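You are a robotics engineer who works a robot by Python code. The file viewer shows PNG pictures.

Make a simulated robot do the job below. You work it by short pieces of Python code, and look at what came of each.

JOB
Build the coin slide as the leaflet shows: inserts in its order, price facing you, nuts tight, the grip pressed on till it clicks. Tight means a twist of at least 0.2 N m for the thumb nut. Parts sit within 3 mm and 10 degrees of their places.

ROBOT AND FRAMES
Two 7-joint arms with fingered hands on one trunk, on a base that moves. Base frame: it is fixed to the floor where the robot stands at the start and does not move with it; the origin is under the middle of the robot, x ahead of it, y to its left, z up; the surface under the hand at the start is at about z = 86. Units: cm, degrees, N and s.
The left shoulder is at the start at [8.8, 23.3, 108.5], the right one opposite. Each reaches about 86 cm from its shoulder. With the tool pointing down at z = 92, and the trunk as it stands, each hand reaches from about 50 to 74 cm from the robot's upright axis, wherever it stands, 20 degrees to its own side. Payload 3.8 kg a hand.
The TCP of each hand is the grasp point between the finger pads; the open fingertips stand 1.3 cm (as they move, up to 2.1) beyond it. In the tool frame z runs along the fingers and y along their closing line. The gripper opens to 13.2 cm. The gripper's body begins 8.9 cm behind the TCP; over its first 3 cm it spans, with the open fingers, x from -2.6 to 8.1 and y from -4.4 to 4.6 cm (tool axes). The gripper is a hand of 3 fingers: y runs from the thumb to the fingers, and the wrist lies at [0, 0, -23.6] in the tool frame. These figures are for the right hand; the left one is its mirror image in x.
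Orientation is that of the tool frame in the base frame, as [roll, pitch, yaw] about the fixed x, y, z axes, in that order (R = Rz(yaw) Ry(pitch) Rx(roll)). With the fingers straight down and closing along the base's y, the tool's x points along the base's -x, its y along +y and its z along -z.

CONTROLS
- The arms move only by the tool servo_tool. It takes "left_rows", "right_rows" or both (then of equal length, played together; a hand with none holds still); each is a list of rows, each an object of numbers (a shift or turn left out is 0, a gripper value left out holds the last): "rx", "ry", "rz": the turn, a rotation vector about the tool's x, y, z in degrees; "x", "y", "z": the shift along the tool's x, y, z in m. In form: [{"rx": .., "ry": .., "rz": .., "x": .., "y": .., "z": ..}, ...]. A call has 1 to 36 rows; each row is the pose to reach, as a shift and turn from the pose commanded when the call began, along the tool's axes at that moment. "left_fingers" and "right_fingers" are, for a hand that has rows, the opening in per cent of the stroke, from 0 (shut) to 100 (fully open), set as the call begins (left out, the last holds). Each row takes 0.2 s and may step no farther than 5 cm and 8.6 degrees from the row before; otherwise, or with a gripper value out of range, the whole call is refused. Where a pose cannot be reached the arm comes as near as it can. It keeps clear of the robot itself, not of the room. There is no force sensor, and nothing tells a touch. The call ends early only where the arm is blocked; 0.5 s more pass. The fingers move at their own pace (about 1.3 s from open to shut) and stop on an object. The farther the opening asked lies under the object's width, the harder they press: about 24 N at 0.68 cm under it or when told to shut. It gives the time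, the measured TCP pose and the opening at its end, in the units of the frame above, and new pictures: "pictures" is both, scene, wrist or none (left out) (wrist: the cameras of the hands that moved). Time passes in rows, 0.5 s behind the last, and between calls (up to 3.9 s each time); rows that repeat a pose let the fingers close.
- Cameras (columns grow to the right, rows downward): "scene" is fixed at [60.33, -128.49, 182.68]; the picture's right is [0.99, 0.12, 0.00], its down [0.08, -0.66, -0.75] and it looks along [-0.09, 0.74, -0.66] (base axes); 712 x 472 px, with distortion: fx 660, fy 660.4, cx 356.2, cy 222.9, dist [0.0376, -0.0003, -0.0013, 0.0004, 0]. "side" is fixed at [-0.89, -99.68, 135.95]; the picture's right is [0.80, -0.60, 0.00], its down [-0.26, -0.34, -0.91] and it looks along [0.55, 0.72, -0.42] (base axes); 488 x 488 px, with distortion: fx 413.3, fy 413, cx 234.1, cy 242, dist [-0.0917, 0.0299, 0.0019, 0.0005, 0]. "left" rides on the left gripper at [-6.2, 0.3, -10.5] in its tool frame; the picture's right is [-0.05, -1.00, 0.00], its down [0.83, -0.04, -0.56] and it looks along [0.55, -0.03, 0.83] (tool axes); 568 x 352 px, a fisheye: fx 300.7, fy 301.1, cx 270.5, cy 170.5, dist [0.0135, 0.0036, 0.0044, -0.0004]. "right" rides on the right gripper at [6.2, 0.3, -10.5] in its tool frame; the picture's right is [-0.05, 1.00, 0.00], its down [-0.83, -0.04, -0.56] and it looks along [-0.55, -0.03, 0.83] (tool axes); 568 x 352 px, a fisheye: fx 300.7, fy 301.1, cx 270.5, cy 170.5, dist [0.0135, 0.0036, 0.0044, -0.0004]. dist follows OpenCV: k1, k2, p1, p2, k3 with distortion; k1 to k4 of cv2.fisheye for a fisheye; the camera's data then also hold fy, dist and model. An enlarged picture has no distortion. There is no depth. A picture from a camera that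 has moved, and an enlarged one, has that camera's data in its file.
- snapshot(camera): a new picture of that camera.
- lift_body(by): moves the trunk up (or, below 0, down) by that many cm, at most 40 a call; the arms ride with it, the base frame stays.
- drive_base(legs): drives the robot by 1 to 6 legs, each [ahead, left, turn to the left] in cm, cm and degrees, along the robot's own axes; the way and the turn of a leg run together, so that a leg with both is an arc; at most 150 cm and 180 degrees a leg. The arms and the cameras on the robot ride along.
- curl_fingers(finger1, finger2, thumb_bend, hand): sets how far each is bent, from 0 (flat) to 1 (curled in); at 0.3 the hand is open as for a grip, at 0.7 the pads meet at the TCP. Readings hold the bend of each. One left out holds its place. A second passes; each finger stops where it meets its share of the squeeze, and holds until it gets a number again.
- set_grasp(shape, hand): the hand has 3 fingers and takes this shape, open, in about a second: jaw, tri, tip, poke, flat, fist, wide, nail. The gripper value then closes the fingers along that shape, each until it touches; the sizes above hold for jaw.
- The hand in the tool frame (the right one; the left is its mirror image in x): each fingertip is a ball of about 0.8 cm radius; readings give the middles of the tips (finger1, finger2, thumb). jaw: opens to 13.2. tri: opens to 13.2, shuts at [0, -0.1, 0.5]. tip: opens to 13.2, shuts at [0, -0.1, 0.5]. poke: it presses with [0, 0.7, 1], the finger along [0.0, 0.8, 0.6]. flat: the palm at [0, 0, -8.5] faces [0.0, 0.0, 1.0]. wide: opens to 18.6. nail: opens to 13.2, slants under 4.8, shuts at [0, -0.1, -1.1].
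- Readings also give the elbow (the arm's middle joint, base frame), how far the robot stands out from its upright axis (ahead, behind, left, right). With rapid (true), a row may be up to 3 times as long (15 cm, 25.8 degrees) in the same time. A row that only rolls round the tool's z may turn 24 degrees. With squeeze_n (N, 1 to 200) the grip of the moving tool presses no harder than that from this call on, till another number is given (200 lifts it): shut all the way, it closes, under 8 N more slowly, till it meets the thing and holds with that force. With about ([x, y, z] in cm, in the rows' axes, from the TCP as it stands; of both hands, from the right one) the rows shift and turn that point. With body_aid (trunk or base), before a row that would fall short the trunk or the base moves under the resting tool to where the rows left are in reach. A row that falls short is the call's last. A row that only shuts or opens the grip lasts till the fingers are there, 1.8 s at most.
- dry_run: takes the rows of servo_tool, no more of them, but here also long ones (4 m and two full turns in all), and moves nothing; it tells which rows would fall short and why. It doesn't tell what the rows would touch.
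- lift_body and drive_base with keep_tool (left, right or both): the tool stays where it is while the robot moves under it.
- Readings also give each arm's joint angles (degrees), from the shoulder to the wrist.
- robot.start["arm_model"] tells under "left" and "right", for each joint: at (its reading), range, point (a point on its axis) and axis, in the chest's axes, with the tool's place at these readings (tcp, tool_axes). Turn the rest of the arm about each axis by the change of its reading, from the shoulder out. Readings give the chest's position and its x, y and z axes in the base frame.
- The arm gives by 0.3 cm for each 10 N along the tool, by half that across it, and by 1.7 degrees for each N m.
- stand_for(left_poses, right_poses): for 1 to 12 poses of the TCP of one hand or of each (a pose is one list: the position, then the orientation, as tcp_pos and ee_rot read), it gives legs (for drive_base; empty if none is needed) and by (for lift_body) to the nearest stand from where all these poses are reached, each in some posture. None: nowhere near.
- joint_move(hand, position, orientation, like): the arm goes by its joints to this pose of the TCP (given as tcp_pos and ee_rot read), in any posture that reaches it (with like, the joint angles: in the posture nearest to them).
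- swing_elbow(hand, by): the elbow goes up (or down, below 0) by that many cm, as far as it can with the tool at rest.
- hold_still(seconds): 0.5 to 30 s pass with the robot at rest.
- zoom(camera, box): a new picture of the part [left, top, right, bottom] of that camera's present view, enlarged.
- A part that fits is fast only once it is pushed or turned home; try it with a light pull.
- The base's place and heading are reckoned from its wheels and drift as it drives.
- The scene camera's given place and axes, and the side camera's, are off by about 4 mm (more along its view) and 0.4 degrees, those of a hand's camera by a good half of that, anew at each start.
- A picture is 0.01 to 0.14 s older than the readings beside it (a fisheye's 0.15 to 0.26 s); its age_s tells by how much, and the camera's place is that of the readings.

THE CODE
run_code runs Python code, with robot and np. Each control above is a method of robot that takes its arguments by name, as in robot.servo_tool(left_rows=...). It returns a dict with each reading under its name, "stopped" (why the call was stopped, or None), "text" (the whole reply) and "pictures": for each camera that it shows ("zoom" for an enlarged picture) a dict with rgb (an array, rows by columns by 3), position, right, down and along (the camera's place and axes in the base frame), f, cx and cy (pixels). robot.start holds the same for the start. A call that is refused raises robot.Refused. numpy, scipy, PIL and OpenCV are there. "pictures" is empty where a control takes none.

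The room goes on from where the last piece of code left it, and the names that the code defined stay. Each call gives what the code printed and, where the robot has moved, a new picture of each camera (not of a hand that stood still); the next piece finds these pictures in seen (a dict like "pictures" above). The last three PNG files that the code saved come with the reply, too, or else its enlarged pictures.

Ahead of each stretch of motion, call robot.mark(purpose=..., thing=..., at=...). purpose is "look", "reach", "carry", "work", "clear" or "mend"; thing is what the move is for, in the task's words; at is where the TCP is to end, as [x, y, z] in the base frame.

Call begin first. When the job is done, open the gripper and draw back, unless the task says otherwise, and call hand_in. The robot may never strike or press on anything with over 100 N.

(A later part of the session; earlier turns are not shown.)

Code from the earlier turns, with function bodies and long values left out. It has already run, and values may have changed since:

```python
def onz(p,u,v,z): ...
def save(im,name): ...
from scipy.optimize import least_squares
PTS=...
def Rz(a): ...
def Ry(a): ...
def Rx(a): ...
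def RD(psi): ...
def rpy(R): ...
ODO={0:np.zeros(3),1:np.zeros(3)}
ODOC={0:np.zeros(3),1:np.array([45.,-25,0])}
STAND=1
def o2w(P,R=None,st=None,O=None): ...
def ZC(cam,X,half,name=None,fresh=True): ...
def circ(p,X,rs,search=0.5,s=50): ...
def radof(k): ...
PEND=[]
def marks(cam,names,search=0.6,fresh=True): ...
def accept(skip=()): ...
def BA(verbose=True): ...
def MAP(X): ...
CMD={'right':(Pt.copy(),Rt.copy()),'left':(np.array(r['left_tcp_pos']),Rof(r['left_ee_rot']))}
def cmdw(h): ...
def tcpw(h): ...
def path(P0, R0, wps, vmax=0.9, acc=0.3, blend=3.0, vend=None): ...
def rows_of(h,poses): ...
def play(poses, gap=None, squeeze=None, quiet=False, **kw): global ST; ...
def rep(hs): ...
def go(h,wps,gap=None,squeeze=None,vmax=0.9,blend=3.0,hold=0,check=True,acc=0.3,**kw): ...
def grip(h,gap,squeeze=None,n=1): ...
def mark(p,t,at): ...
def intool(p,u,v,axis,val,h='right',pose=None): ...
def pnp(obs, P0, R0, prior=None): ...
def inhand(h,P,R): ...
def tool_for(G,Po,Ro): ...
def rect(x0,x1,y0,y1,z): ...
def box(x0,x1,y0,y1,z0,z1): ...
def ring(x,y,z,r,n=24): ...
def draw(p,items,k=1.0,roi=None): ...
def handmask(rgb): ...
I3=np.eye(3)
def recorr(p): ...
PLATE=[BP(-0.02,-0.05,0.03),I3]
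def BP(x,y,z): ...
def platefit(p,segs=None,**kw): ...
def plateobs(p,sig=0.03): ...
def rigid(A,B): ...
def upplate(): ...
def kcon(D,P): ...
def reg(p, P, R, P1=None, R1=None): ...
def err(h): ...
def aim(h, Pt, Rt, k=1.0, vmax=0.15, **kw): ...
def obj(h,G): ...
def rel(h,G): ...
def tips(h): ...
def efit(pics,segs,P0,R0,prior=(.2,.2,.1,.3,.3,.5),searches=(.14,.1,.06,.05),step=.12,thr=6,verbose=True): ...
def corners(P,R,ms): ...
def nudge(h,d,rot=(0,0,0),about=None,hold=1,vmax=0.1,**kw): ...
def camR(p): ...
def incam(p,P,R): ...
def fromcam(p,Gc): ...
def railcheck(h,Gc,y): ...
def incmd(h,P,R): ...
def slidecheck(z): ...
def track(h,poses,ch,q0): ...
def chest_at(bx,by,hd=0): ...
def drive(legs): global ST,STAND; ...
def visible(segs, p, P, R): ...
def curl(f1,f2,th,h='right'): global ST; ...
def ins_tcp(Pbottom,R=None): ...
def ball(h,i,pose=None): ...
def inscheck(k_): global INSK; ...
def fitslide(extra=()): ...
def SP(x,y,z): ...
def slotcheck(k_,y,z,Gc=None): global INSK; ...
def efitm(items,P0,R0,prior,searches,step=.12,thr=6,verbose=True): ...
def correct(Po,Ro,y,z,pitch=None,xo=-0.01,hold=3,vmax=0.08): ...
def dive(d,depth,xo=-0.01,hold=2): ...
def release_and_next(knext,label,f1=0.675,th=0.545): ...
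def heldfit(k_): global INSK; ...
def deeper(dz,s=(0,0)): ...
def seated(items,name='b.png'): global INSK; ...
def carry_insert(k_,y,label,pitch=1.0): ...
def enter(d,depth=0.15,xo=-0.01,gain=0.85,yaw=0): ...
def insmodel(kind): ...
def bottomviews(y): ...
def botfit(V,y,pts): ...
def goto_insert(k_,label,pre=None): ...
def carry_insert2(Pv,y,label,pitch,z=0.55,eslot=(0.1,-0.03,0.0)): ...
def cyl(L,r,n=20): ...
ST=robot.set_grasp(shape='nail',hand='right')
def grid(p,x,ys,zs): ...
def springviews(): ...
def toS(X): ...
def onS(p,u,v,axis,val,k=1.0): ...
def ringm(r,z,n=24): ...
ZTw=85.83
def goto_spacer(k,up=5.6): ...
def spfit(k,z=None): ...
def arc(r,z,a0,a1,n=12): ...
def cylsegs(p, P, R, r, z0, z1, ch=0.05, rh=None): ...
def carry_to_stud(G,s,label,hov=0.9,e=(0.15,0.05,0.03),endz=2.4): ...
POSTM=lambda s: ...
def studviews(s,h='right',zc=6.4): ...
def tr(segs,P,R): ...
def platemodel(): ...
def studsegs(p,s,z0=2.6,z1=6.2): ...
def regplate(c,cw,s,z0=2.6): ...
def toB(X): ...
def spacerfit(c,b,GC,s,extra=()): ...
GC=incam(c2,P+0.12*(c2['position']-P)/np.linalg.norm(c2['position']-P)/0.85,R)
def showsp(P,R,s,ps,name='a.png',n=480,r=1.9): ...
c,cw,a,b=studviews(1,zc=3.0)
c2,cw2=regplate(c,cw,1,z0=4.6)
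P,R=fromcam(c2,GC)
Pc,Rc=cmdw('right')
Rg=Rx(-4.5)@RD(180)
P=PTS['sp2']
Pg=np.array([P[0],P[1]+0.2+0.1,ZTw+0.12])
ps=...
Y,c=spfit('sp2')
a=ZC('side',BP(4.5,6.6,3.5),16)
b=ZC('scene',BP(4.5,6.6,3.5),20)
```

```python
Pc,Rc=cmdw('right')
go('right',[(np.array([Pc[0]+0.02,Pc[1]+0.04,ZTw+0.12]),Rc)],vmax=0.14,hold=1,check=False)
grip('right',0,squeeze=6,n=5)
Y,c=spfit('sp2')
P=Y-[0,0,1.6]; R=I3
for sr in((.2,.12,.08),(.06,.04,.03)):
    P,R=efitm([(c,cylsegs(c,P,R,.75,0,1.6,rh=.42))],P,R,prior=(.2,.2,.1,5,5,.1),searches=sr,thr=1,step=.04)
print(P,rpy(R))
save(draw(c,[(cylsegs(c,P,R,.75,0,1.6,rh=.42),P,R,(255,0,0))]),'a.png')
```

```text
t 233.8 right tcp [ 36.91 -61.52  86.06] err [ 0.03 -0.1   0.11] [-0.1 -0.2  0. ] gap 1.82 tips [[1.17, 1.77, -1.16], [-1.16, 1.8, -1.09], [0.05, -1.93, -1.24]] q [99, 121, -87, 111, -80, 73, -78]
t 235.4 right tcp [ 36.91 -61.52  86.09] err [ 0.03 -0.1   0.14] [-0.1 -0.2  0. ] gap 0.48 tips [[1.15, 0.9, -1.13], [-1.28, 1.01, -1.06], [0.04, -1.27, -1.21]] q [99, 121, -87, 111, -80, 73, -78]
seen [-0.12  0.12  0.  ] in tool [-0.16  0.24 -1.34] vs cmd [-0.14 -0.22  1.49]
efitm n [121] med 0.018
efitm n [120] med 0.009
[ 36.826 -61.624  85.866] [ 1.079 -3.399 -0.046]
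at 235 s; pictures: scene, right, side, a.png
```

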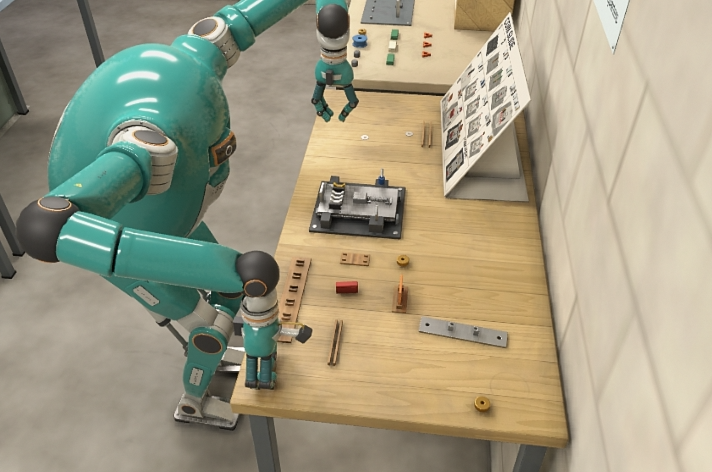

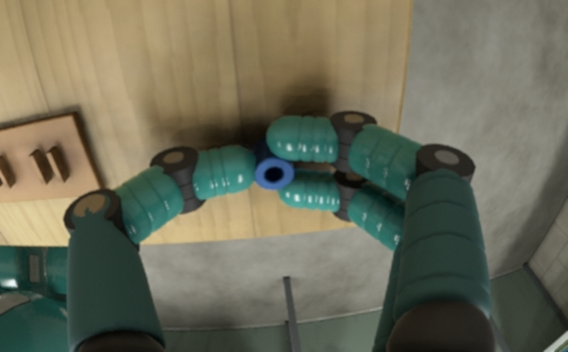

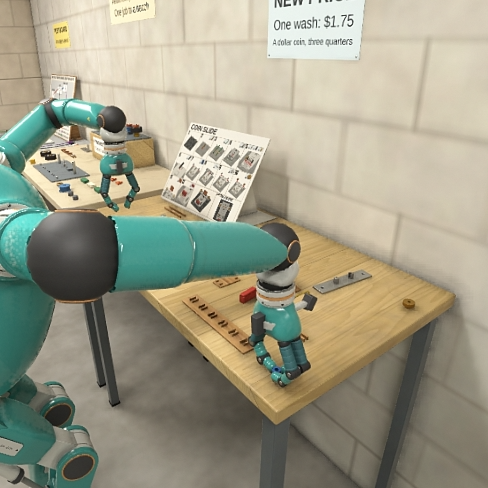

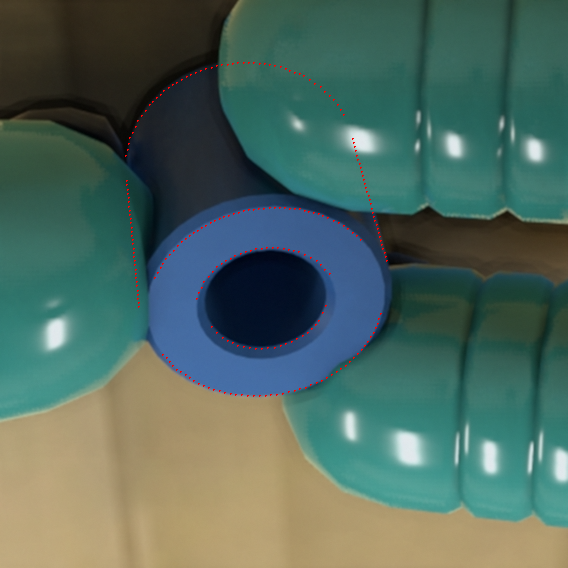

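```python
R=Rx(-0.3)@Ry(-1.5)
G=inhand('right',P,R); GC=incam(c,P,R); print(G[0])
carry_to_stud(G,-1,'spacer',hov=0.55,e=(-0.03,0.05,0.1))
c,cw,a,b=studviews(-1); c2,cw2=regplate(c,cw,-1)
P,R,d=spacerfit(c2,b,GC,-1)
showsp(P,R,-1,(c2,b,a),'b.png')
```

```text
[-0.081  0.09   0.231]
t 239.9 right tcp [ 52.33 -21.53  93.92] err [-0.01  0.    0.2 ] [ 0.1 -0.3 -0. ] gap 0.39 tips [[1.21, 0.62, -1.07], [-1.2, 1.02, -1.08], [0.04, -1.27, -1.21]] q [119, 58, -73, 95, -80, 99, -26]
efitm n [995, 79] med 0.023
reg [ 0.18 -0.02  0.08] [ 0.04 -0.08  0.05]
bottom rel tip [-0.073  0.16   0.507] rpy [ 1.7 -1.9 -0.2]
at 240 s; pictures: scene, right, side, a.png, b.png
```

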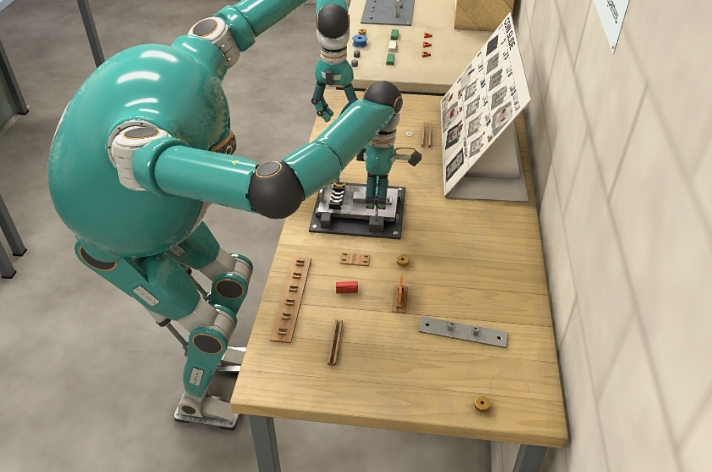

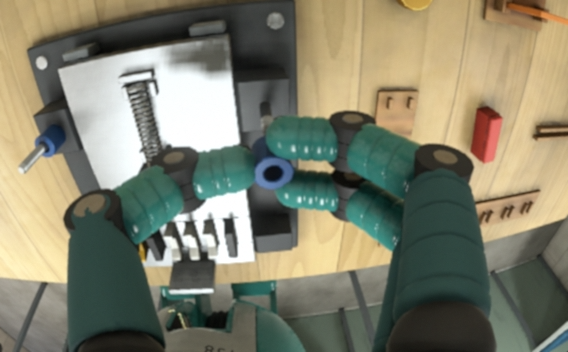

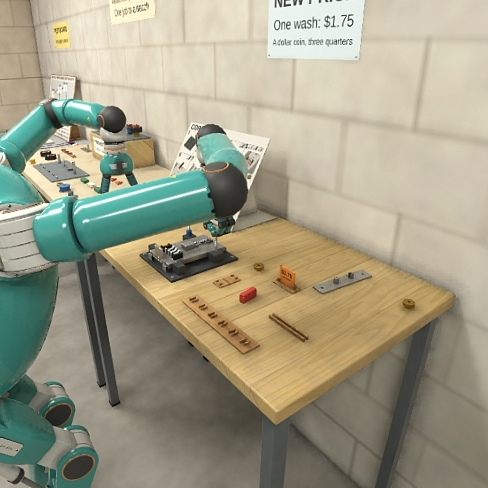

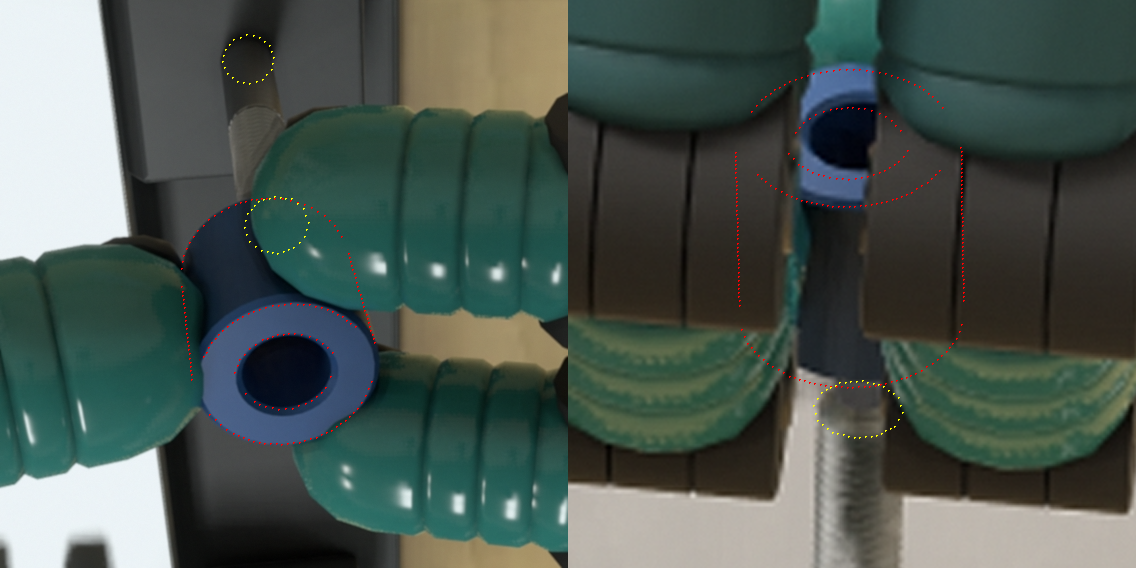

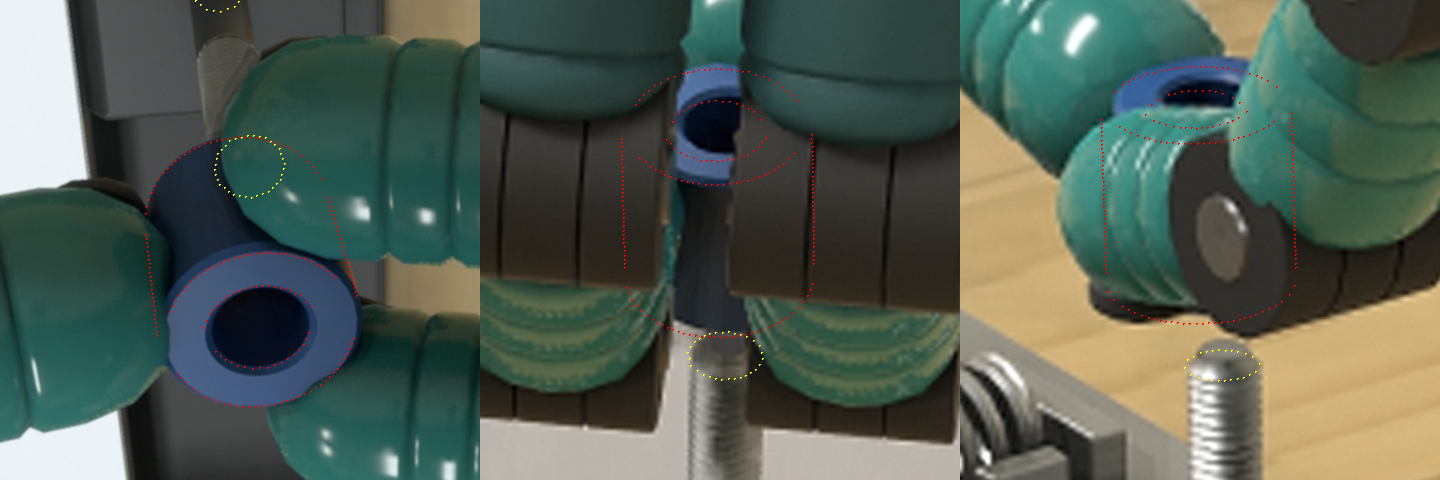

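```python
GC=incam(c2,P+0.07*(c2['position']-P)/np.linalg.norm(c2['position']-P)/0.85,R)
Pc,Rc=cmdw('right')
ps=[(Pc+np.array(s),Rc) for s in ((0,-0.09,-0.12),(-0.01,-0.11,-0.34),(-0.02,-0.11,-0.52),(-0.02,-0.11,-0.7),(-0.02,-0.11,-0.95),(-0.02,-0.11,-1.2))]
play({'right':ps+[ps[-1]]*2})
c,cw,a,b=studviews(-1); c2,cw2=regplate(c,cw,-1)
P,R=fromcam(c2,GC); print('pred',(toB(P)-[4.5,-6.6,6.42]).round(3),rpy(R).round(1))
showsp(P,R,-1,(c2,b,a))
```

```text
t 241.6 right tcp [ 52.57 -21.54  92.65] err [0.25 0.1  0.13] [ 0.1 -0.4 -0. ] gap 0.4 tips [[1.21, 0.62, -1.07], [-1.17, 0.87, -1.06], [0.04, -1.27, -1.21]] q [118, 58, -74, 96, -81, 98, -26]
efitm n [874, 44] med 0.021
reg [ 0.11 -0.    0.12] [ 0.12 -0.14  0.04]
pred [ 0.076 -0.061 -0.623] [ 1.7 -1.9 -0.1]
at 242 s; pictures: scene, right, side, a.png
```

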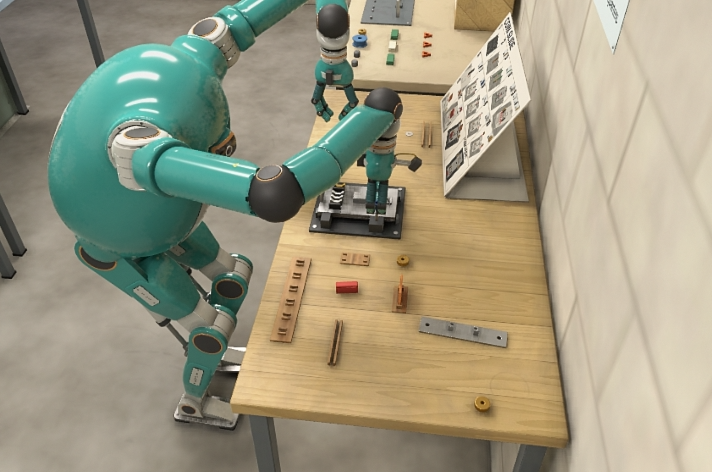

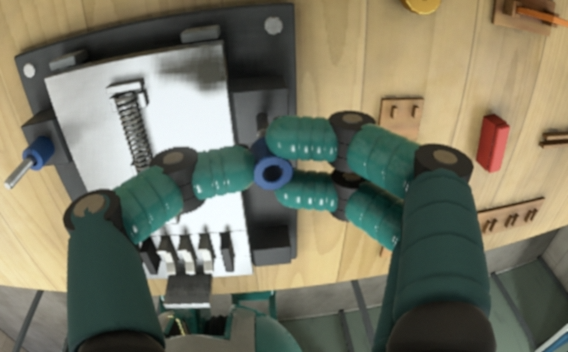

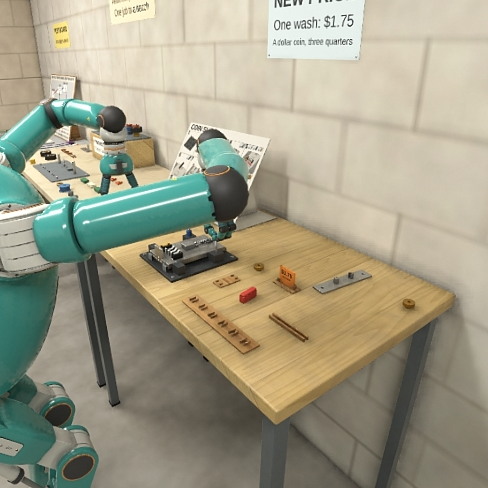

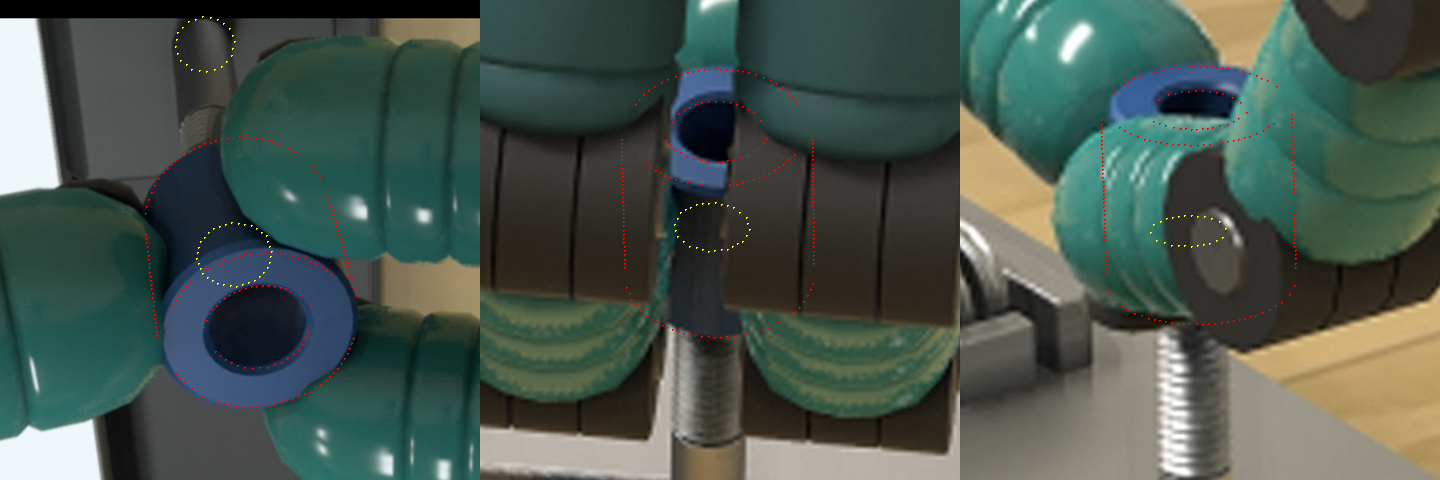

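```python
Pc,Rc=cmdw('right')
go('right',[(Pc+[-0.03,0.02,-0.5],Rc),(Pc+[-0.05,0.04,-3.25],Rc)],vmax=0.14,blend=0.3,check=False,hold=1)
mark('clear','spacer',Pc+[0,0,2])
grip('right',1.8,n=2)
a=ZC('side',BP(4.5,-6.6,3.5),16); b=ZC('scene',BP(4.5,-6.6,3.5),20); save(np.hstack([a['rgb'][:470],b['rgb'][:470]]),'b.png')
print([(j['range']) for j in robot.start['arm_model']['right']['joints']] if 'joints' in robot.start['arm_model']['right'] else robot.start['arm_model']['right'])
print(ST['text'])
```

```text
t 243.1 right tcp [ 52.31 -21.47  89.27] err [0.04 0.13 0.  ] [-0.1 -0.4  0. ] gap 0.39 tips [[1.21, 0.62, -1.07], [-1.17, 0.87, -1.06], [0.04, -1.27, -1.21]] q [114, 57, -75, 97, -84, 95, -25]
t 244.5 right tcp [ 52.33 -21.48  89.32] err [0.06 0.12 0.05] [-0.  -0.3  0. ] gap 1.72 tips [[1.14, 1.66, -1.13], [-1.17, 1.72, -1.07], [-0.06, -1.84, -1.25]] q [114, 57, -75, 97, -84, 95, -25]
{'at': [36.09, 138.47, 10.39, 84.86, -42.75, 108.78, 104.36], 'range': [[-66.0, 170.0], [-23.0, 147.0], [-147.0, 147.0], [2.0, 144.0], [-164.0, 164.0], [-115.0, 115.0], [-172.0, 172.0]], 'point': [[2.0, -17.39, 0.0], [3.2, -24.18, 0.37], [0.24, -30.87, 6.69], [-4.58, -45.62, 23.35], [0.75, -45.51, 31.78], [14.39, -40.77, 45.96], [16.87, -40.77, 41.05]], 'axis': [[0.0, -0.9553, 0.2955], [-0.8081, -0.1741, -0.5627], [-0.3059, -0.6924, 0.6534], [-0.6409, 0.6573, 0.3965], [0.6739, 0.2343, 0.7007], [-0.221, 0.9689, -0.1114], [0.4505, 0.0001, -0.8928]], 'slides': [False, False, False, False, False, False, False], 'tcp': [25.04, -40.76, 24.86], 'tool_axes': [[-0.8928, 0.0005, -0.4505], [0.0004, 1.0, 0.0003], [0.4505, 0.0001, -0.8928]]}
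time: 244.5
left_tcp_pos: [39.65, 7.09, 96.61]
left_ee_rot: [179.9, 0.2, -100.0]
left_finger_gap: 1.5
left_shape: jaw
left_bend: [0.65, 0.65, 0.66]
left_fingertips: [[-1.19, 1.68, 0.62], [1.22, 1.73, 0.63], [-0.03, -1.71, 0.4]]
left_joint angles: [129.0, 74.4, -78.4, 125.7, -67.6, 88.9, 69.7]
left_elbow: [31.84, 35.85, 119.77]
right_tcp_pos: [52.5, -21.63, 89.32]
right_ee_rot: [175.7, 1.0, 0.1]
right_finger_gap: 1.72
right_shape: nail
right_bend: [0.7, 0.7, 0.54]
right_fingertips: [[1.14, 1.66, -1.13], [-1.17, 1.72, -1.07], [-0.06, -1.84, -1.25]]
right_joint angles: [114.3, 57.1, -74.8, 96.7, -83.7, 94.7, -25.1]
right_elbow: [37.73, -45.59, 112.56]
right joints allow a turn about the tool's z of: [200.0, -140.0]
trunk travel left (down, up): [-37.5, 10.6]
robot x, y, heading: [0.16, -7.85, 0.0]
stands out: [61.2, 28.0, 50.5, 44.1]
chest position: [4.38, -7.92, 107.52]
chest axes: [[0.8932, -0.003, -0.4496], [0.0034, 1.0, 0.0], [0.4496, -0.0015, 0.8932]]
at 245 s; pictures: scene, right, side, b.png
```

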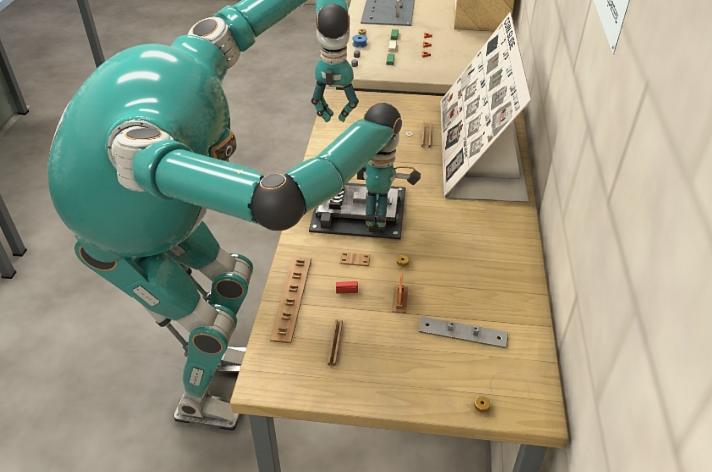

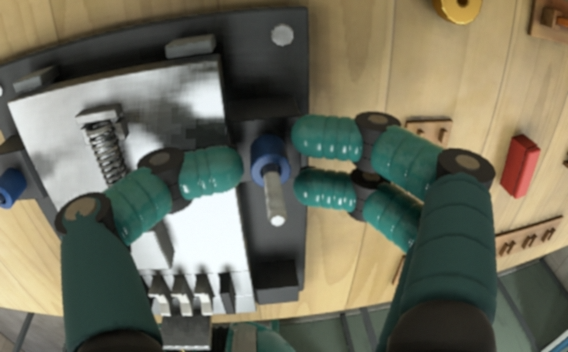

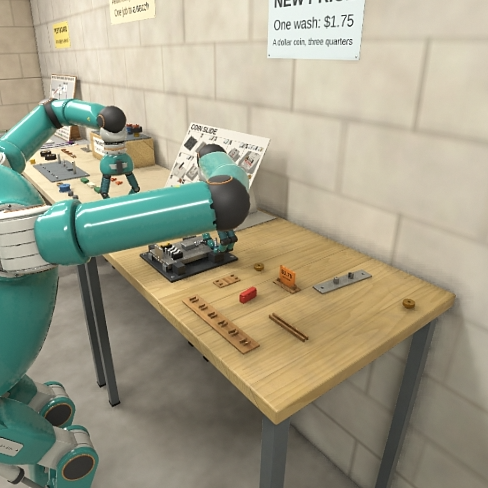

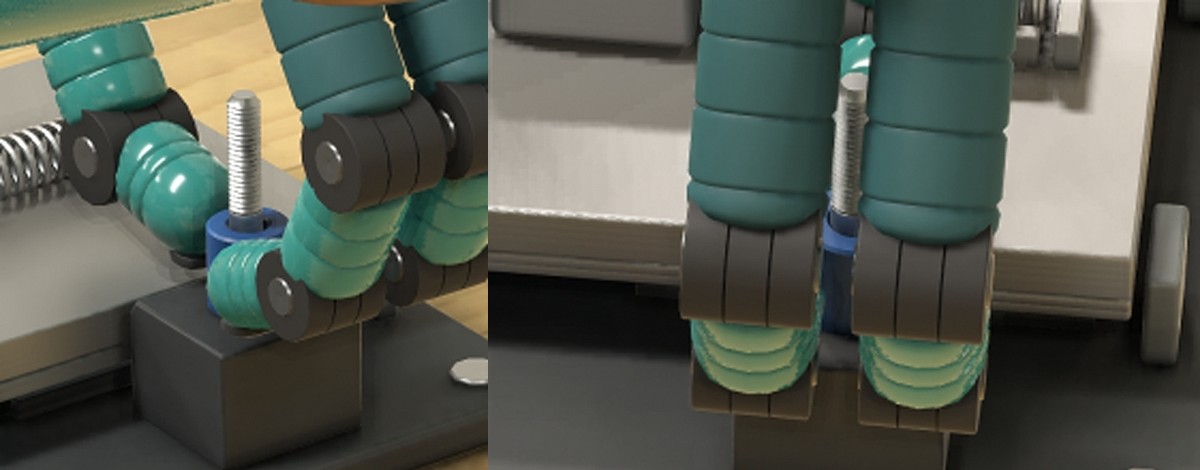

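```python
BRc=(PTS['bh1']+PTS['bh2'])/2
q0=ST['right_joint angles']; qL=ST['left_joint angles']
def test_stand(bx,by,hd,verbose=True):
    ch=chest_at(bx,by,hd); out={}
    seqs={'bridge':[([60,-35,95],RD(180)),([BRc[0],BRc[1],92],RD(173)),([BRc[0],BRc[1],85.8],RD(173))],
     'n2':[([60,-35,95],RD(180)),([70,-55,95],RD(160)),([73.85,-63.46,92],RD(150)),([73.85,-63.46,87.3],RD(150))],
     'bplace':[([52.2,-15,95],RD(220)),([52.2,-15,90.5],RD(270))],
     'studL':[([52.2,-8.4,93],RD(180))],'studR':[([52.2,-21.6,93],RD(180))],
     'grip':[([48.15,-39.8,88],RD(189))],'tab':[([45,-20,95],RD(230)),([39.5,-15,92],RD(270))],'price':[([58.7,-41,90],RD(250))]}
    for k,s in seqs.items():
        q,e=track('right',s,ch,q0)[-1]; out[k]=(q,e)
    for k,s in {'w1':[([46,14,85.9],RD(90))],'w2':[([57.3,17,85.9],RD(90))],'LstudL':[([52.2,-8.4,91.5],RD(90))],'LstudR':[([52.2,-8.4,95],RD(90)),([52.2,-21.6,91.5],RD(90))]}.items():
        q,e=track('left',s,ch,qL)[-1]; out[k]=(q,e)
    if verbose:
        print((bx,by,hd))
        for k,(q,e) in out.items(): print('  ',k,q.round(0).astype(int).tolist(),round(e,2))
    return out
for st in ((8,-12,0),(10,-12,10),(10,-14,0),(6,-16,0)): test_stand(*st)
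```

```text
(8, -12, 0)
   bridge [105, 68, -74, 65, -85, 89, -62] 0.01
   n2 [110, 53, -67, 5, -96, 93, -84] 1.41
   bplace [114, 47, -68, 108, -84, 95, -93] 0.01
   studL [123, 37, -72, 97, -80, 94, -2] 0.0
   studR [117, 59, -70, 113, -78, 93, -9] 0.0
   grip [103, 94, -70, 129, -80, 84, -39] 0.0
   tab [118, 46, -65, 130, -77, 94, -69] 0.0
   price [105, 82, -69, 104, -81, 91, -113] 0.0
   w1 [113, 93, -86, 135, -83, 77, 66] 0.0
   w2 [112, 84, -86, 109, -81, 79, 48] 0.0
   LstudL [127, 51, -84, 108, -75, 84, 84] 0.0
   LstudR [132, 28, -84, 88, -74, 84, 87] 0.01
(10, -12, 10)
   bridge [98, 90, -75, 83, -80, 83, -56] 0.01
   n2 [97, 86, -75, 46, -79, 88, -66] 0.01
   bplace [111, 60, -66, 122, -81, 94, -83] 0.01
   studL [120, 50, -71, 112, -78, 93, 9] 0.01
   studR [114, 75, -68, 127, -75, 92, -1] 0.0
   grip [99, 115, -72, 141, -78, 77, -39] 0.0
   tab [112, 53, -58, 141, -74, 96, -55] 0.01
   price [100, 103, -69, 117, -77, 85, -111] 0.0
   w1 [116, 79, -85, 130, -83, 79, 65] 0.0
   w2 [115, 70, -85, 103, -81, 81, 47] 0.0
   LstudL [130, 39, -83, 102, -75, 84, 81] 0.0
   LstudR [135, 16, -83, 81, -73, 84, 82] 0.01
(10, -14, 0)
   bridge [104, 70, -74, 74, -85, 88, -56] 0.01
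   n2 [106, 66, -74, 34, -85, 91, -67] 0.0
   bplace [115, 43, -68, 109, -83, 95, -88] 0.01
   studL [124, 34, -72, 98, -79, 93, 2] 0.01
   studR [118, 57, -70, 116, -77, 93, -4] 0.0
   grip [104, 92, -70, 134, -80, 84, -33] 0.0
   tab [119, 41, -65, 130, -77, 94, -63] 0.0
   price [105, 82, -69, 110, -81, 90, -107] 0.0
   w1 [113, 99, -87, 138, -83, 77, 63] 0.0
   w2 [112, 89, -87, 113, -81, 79, 47] 0.0
   LstudL [127, 55, -83, 115, -75, 83, 86] 0.0
   LstudR [132, 32, -84, 96, -74, 83, 91] 0.0
(6, -16, 0)
   bridge [107, 61, -74, 59, -86, 89, -60] 0.01
   n2 [112, 61, -89, 30, -74, 87, -67] 1.95
   bplace [117, 39, -70, 98, -85, 95, -95] 0.01
   studL [124, 29, -73, 86, -81, 94, -5] 0.01
   studR [119, 52, -71, 105, -79, 94, -9] 0.0
   grip [105, 85, -71, 126, -81, 86, -34] 0.0
   tab [119, 39, -67, 121, -79, 95, -71] 0.0
   price [107, 75, -70, 100, -82, 92, -109] 0.0
   w1 [112, 97, -87, 129, -82, 77, 55] 0.0
   w2 [111, 86, -87, 102, -80, 80, 40] 0.0
   LstudL [126, 57, -84, 108, -75, 84, 78] 0.0
   LstudR [130, 34, -84, 91, -74, 85, 83] 0.01
at 245 s; pictures: none, as the robot has not moved
```

```python
b0=np.array(ST['robot x, y, heading']); leg=[9.8,-5.1,5.0]
# where the hand must be now so that the drive brings it over the bridge
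b0w=o2w([b0[0],b0[1],0]); b1w=b0w+np.array([leg[0],leg[1],0])
Pb=np.array([BRc[0],BRc[1],94.0]); Ppre=b0w+Rz(-5)@(Pb-b1w); print(Ppre)
Pc,Rc=cmdw('right')
mark('reach','bridge',[BRc[0],BRc[1],ZTw])
ps=path(Pc,Rc,[(Pc+[0,0,6.0],Rc,0.4),(Pc+[1.5,-8,7],RD(175)),(Ppre,RD(168.2))],blend=1.5,acc=0.35)
print(robot.dry_run(right_rows=rows_of('right',ps))['text'][:100])
play({'right':ps},{'right':4.6})
drive([leg])
ST=robot.hold_still(seconds=0.5); rep(['left','right'])
print(err('left')[0],err('right')[0],ST['robot x, y, heading'])
```

```text
[ 57.733 -47.924  94.   ]
every row is in reach
right fingertips at the last pose, as now bent (base frame): [[58.9, -49.9, 95
t 247.3 right tcp [ 57.87 -47.8   94.18] err [0.14 0.12 0.18] [0.  0.1 0. ] gap 4.34 tips [[1.28, 3.15, -1.0], [-1.17, 3.17, -1.0], [0.01, -3.19, -1.18]] q [110, 80, -72, 75, -81, 96, -58]
None [ 10.59 -12.8    5.1 ]
t 248.8 left tcp [48.01  6.02 96.56] err [-0.38  0.23  0.06] [ 0.2 -0.  -0.1] gap 1.5 tips [[-1.19, 1.68, 0.62], [1.22, 1.73, 0.63], [-0.03, -1.71, 0.4]] q [129, 74, -78, 126, -68, 89, 70]
t 248.8 right tcp [ 71.39 -47.21  94.13] err [-0.12  0.39  0.13] [-0.1 -0.1  0.3] gap 4.34 tips [[1.28, 3.15, -1.0], [-1.17, 3.17, -1.0], [0.01, -3.19, -1.18]] q [110, 80, -72, 76, -81, 96, -57]
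t 249.4 left tcp [47.98  6.03 96.59] err [-0.41  0.24  0.09] [ 0.2 -0.  -0.1] gap 1.5 tips [[-1.19, 1.68, 0.62], [1.22, 1.73, 0.63], [-0.03, -1.71, 0.4]] q [129, 74, -78, 126, -68, 89, 70]
t 249.4 right tcp [ 71.37 -47.2   94.18] err [-0.14  0.4   0.18] [-0.1 -0.1  0.3] gap 4.34 tips [[1.28, 3.15, -1.0], [-1.17, 3.17, -1.0], [0.01, -3.19, -1.18]] q [110, 80, -72, 76, -81, 96, -57]
[-0.41   0.242  0.09 ] [-0.14   0.399  0.18 ] [10.62, -12.82, 5.1]
at 249 s; pictures: scene, right, left, side
```

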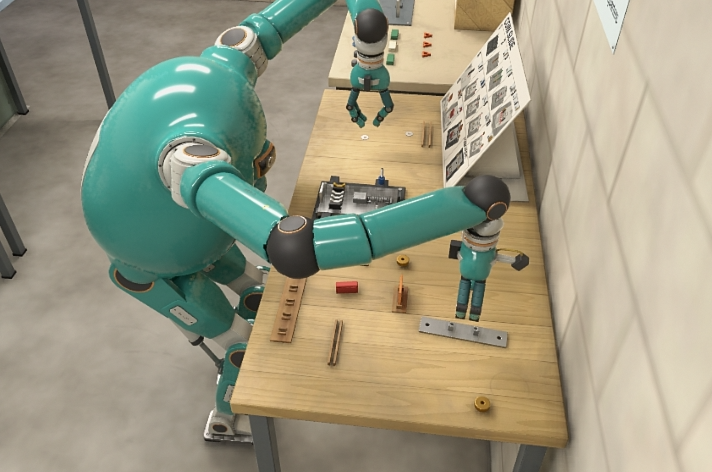

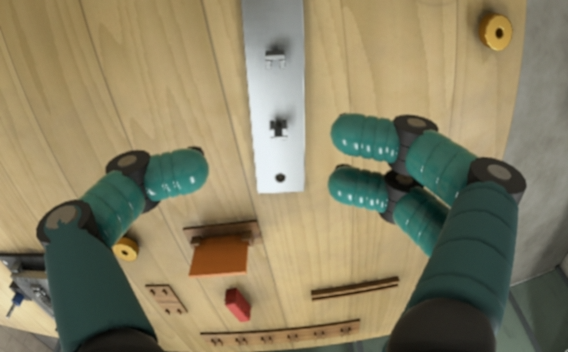

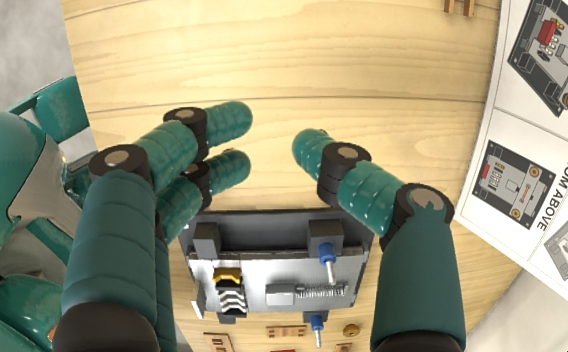

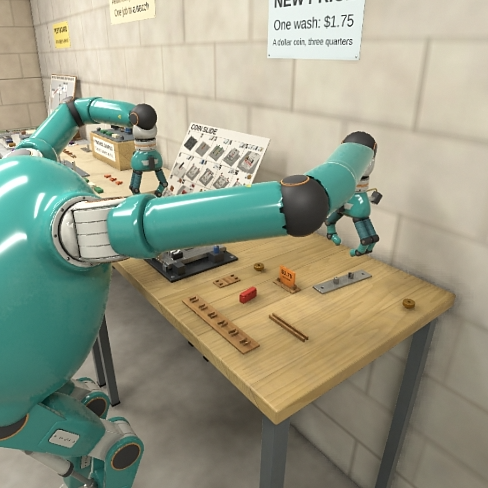

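```python
for h in CMD: CMD[h]=(CMD[h][0]+[-0.3,0.27,0],CMD[h][1])
PEND.clear(); v=marks('right',['bh1','n2','n1'],search=1.0)
obs=[(PTS[k],onz(p,u,w_,PTS[k][2])) for k,p,u,w_ in PEND]
l=ZC('left',BP(0,3,2),110)
P,R=efitm([(l,platemodel()+studsegs(l,1,4.2)+studsegs(l,-1,4.2))],*PLATE,prior=(1,1,.15,.15,.15,1),searches=(.8,.5,.3,.2,.12,.07),thr=2); print((P-PLATE[0]).round(2),rpy(R@PLATE[1].T))
save(np.hstack(v),'a.png'); save(draw(l,[(platemodel(),P,R,(255,0,0))]),'b.png'); print(ODO[STAND],ODOC[STAND])
```

```text
0 right bh1 [0.429 0.13 ]
1 right n2 [0.584 0.18 ]
2 right n1 [0.275 0.155]
efitm n [1292] med 0.027
[ 0.29 -0.11 -0.02] [-0.301  0.054  0.124]
[-0.173  0.161 -0.094] [ 45. -25.   0.]
at 249 s; pictures: a.png, b.png
```

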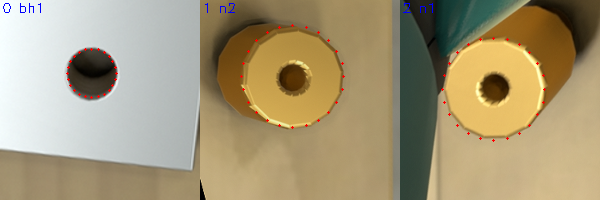

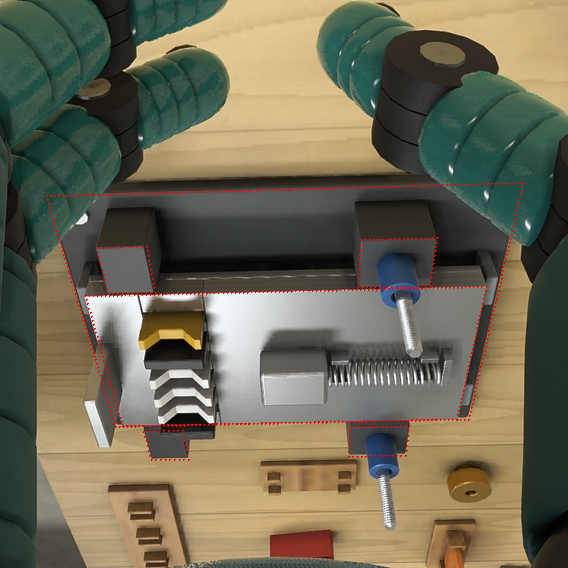

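```python
PEND.clear()
obs.append((PLATE[0],P))
def f(x):
    Q=Rz(x[2]); c_=ODOC[STAND]; return np.concatenate([(Q@(b_-c_)+c_+[x[0],x[1],0]-a_)[:2] for a_,b_ in obs])
x=least_squares(f,np.zeros(3)).x; print(x,f(x).round(2)); ODO[STAND]=ODO[STAND]+x
print(tcpw('right')[0],cmdw('right')[0],tcpw('left')[0],cmdw('left')[0])
d_=PTS['bh2']-PTS['bh1']; yawb=np.degrees(np.arctan2(d_[1],d_[0])); print(yawb,np.linalg.norm(d_))
BRG=(np.array([BRc[0],BRc[1],ZTw]),Rz(yawb))
def holes(r=0.4,z=0.5): return [(np.array(a)+[s*6.6,0,0],np.array(b)+[s*6.6,0,0]) for s in(-1,1) for a,b in ringm(r,z,16)]
BRM=rect(-8,8,-1.8,1.8,0.5)+holes()
c=ZC('right',BRG[0]+BRG[1]@[-3,0,0.5],95); b=ZC('scene',BRG[0],55); a=ZC('side',BRG[0],35)
save(draw(c,[(BRM,*BRG,(255,0,0))],1.5),'a.png'); save(np.hstack([draw(b,[(BRM,*BRG,(255,0,0))])[:470],draw(a,[(BRM,*BRG,(255,0,0))])[:470]]),'b.png')
```

```text
[-0.291  0.031 -0.42 ] [-0.02  0.02  0.01 -0.   -0.06  0.08  0.07 -0.1 ]
[ 70.914 -47.366  94.18 ] [ 70.754 -47.493  94.   ] [47.913  6.033 96.59 ] [48.024  6.061 96.5  ]
-6.878407303284146 13.215803157123656
at 249 s; pictures: a.png, b.png
```

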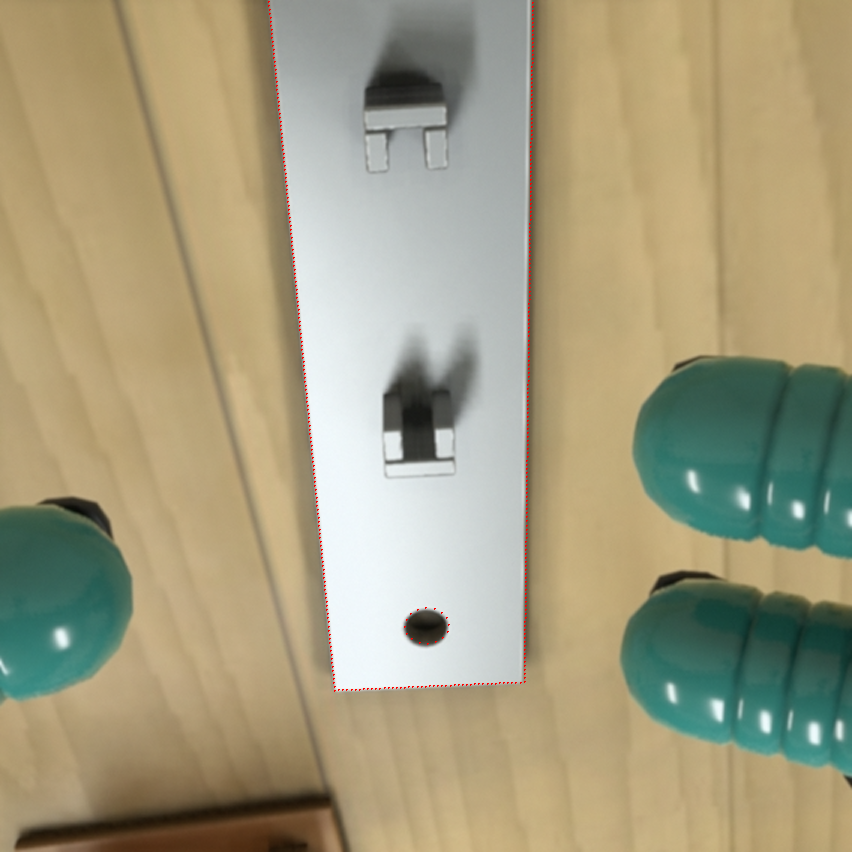

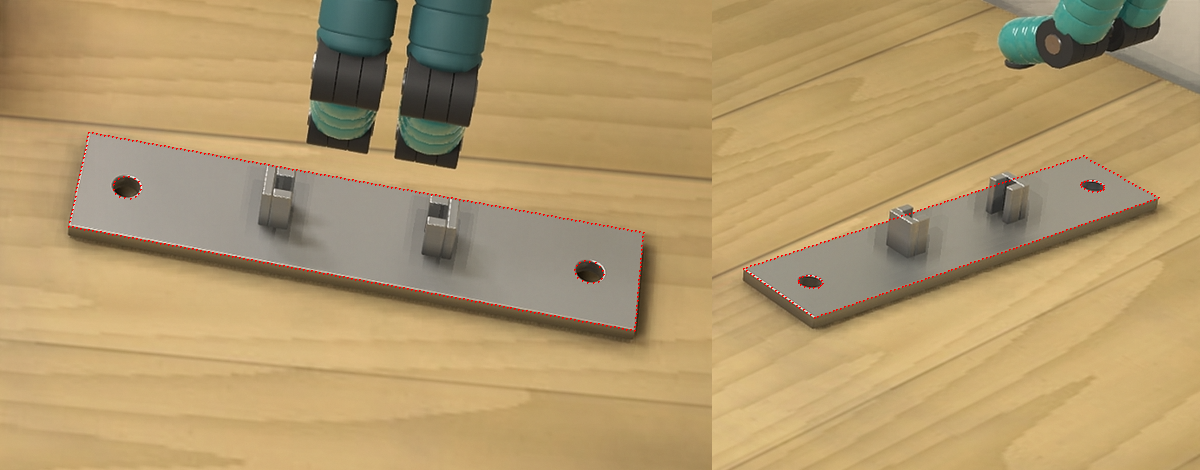

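```python
Rb=RD(180+yawb); Pg=BRG[0]+Rb@[0,0.03,0]+[-0.08,-0.05,-0.08]
go('right',[(Pg+[0,0,3],Rb),(Pg+[0,0,1],Rb,0.4),(Pg,Rb,0.15)],blend=1.0,hold=2)
def bridgefit(P0,R0,pics,prior=(.3,.3,.1,.5,.5,1)):
    P,R=efitm([(p,BRM) for p in pics],P0,R0,prior=prior,searches=(.3,.2,.12,.07,.05),thr=2); return P,R
c=ZC('right',BRG[0]+BRG[1]@[-1,0,0.5],130)
P,R=bridgefit(*BRG,[c]); G=inhand('right',P,R); print(G[0].round(2),rpy(Rx(180)@G[1]).round(1),(P-BRG[0]).round(2))
a=ZC('side',BRG[0],22)
save(np.hstack([draw(c,[(BRM,P,R,(255,0,0))],488/568),a['rgb']]),'a.png')
```

```text
t 251.0 right tcp [ 71.12 -47.73  85.96] err [0.38 0.19 0.21] [-0.1 -0.1  0.1] gap 4.34 tips [[1.28, 3.15, -1.0], [-1.17, 3.17, -1.0], [0.01, -3.19, -1.18]] q [101, 80, -73, 78, -83, 86, -57]
efitm n [258] med 0.004
[-0.5   0.07  0.25] [ 0.1 -0.  -0.2] [-0.21  0.1  -0.12]
at 251 s; pictures: scene, right, side, a.png
```

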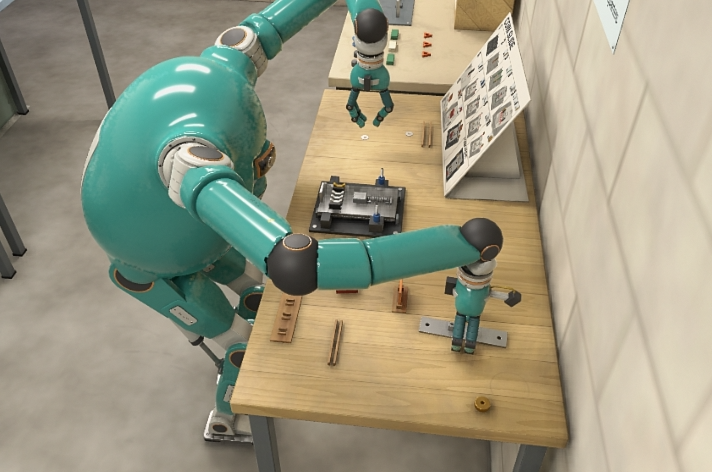

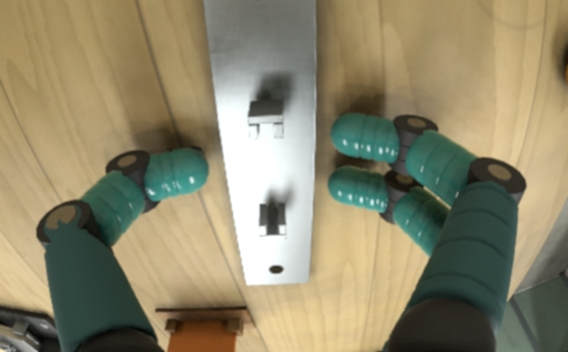

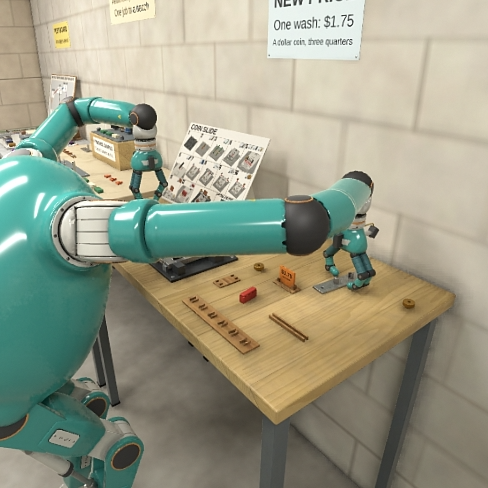

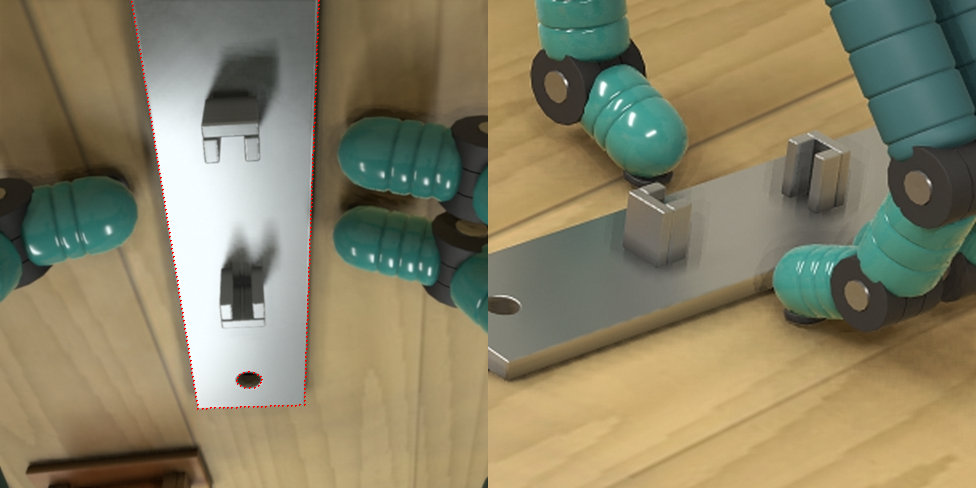

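```python
Pc,Rc=cmdw('right'); Pn=Pc+Rc@[-0.35,0.05,0.25]
play({'right':[(Pc+Rc@[-0.3,0.04,0.1],Rc),(Pn,Rc)]})
grip('right',0,squeeze=14,n=4)
c=ZC('right',BRG[0]+BRG[1]@[-1,0,0.5],130)
P,R=bridgefit(*BRG,[c],prior=(.3,.3,.15,2,.5,1)); G=inhand('right',P,R); print(G[0].round(2),rpy(Rx(180)@G[1]).round(1),(P-BRG[0]).round(2))
a=ZC('side',BRG[0],22)
save(np.hstack([draw(c,[(BRM,P,R,(255,0,0))],488/568),draw(a,[(BRM,*BRG,(255,0,0))])]),'a.png')
```

```text
t 251.7 right tcp [ 70.87 -47.76  85.85] err [0.48 0.17 0.35] [-0.1 -0.1  0.1] gap 4.34 tips [[1.12, 3.12, -1.08], [-1.14, 3.1, -1.09], [0.01, -3.19, -1.18]] q [101, 80, -73, 79, -83, 86, -56]
t 253.1 right tcp [ 70.86 -47.72  85.83] err [0.47 0.21 0.33] [-0.1 -0.1  0.1] gap 3.16 tips [[1.23, 2.31, -1.1], [-1.27, 2.33, -1.1], [0.03, -2.48, -1.16]] q [101, 80, -73, 79, -83, 86, -56]
efitm n [222] med 0.004
[-0.43 -0.13  0.05] [ 0.1  0.  -0.1] [-0.38  0.3  -0.05]
at 253 s; pictures: scene, right, side, a.png
```

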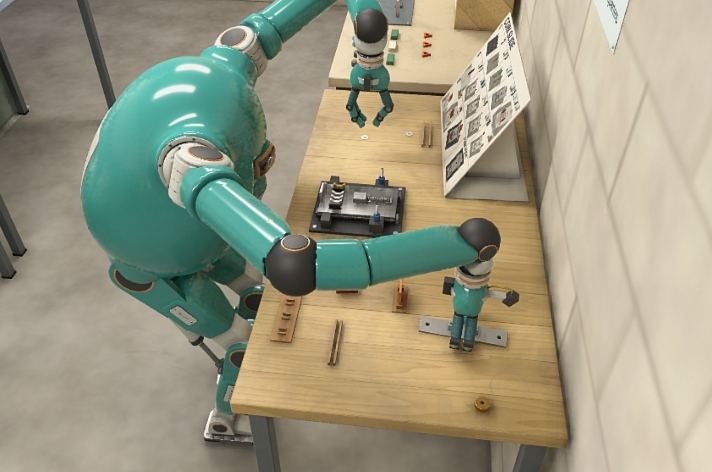

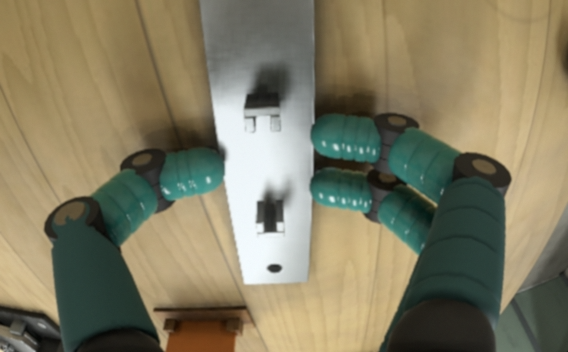

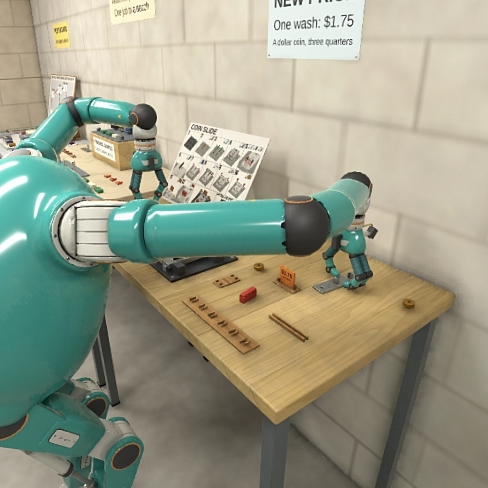

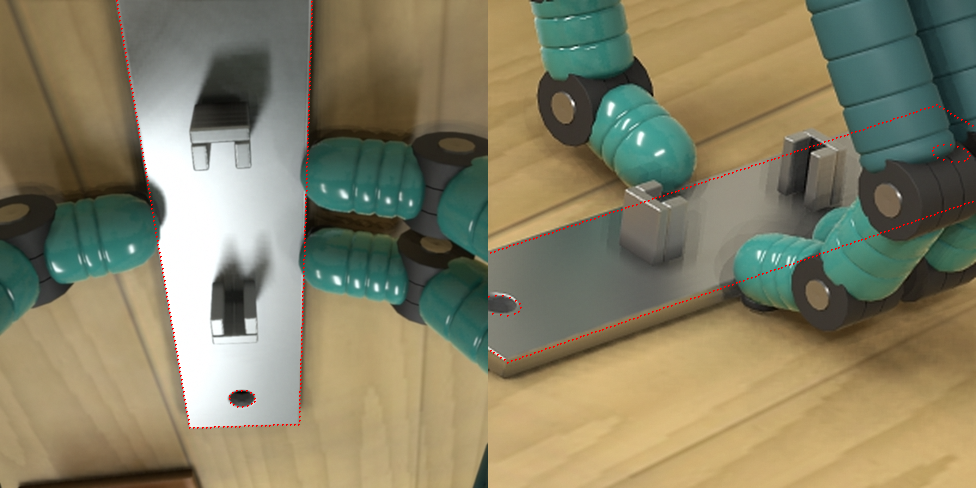

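```python
Pc,Rc=cmdw('right'); mark('carry','bridge',BP(4.5,0,4.0))
play({'right':[(Pc+[0.1,0,z],Rc) for z in (0.3,0.8,1.4,1.8,1.8,1.8)]})
P0,R0=obj('right',G) if False else (tcpw('right')[0]+tcpw('right')[1]@G[0],tcpw('right')[1]@G[1])
c=ZC('right',P0+R0@[-1,0,0.5],130); b=ZC('scene',P0,55); a=ZC('side',P0,35)
P,R=bridgefit(P0,R0,[c],prior=(.3,.3,.15,2,2,1)); G=inhand('right',P,R); print(G[0].round(2),rpy(Rx(180)@G[1]).round(1))
P2,R2=bridgefit(P0,R0,[a,b],prior=(.3,.3,.3,2,2,1)); print((P2-P).round(2),rpy(R2).round(1),rpy(R).round(1))
save(draw(c,[(BRM,P,R,(255,0,0))]),'a.png'); save(np.hstack([draw(b,[(BRM,P2,R2,(255,0,0))])[:470],draw(a,[(BRM,P2,R2,(255,0,0))])[:470]]),'b.png')
```

```text
t 254.4 right tcp [ 70.6  -47.74  87.6 ] err [0.11 0.18 0.3 ] [-0.1 -0.1  0.1] gap 2.84 tips [[1.17, 2.22, -1.13], [-1.24, 2.27, -1.08], [0.07, -2.42, -1.2]] q [102, 81, -72, 78, -83, 88, -57]
efitm n [183] med 0.006
[-1.03  0.04  0.33] [-0.  -0.1 -0.1]
efitm n [232, 208] med 0.008
[ 0.73 -0.11  0.05] [ 0.7  0.6 -6.2] [-0.1 -0.2 -6.9]
at 254 s; pictures: scene, right, side, a.png, b.png
```

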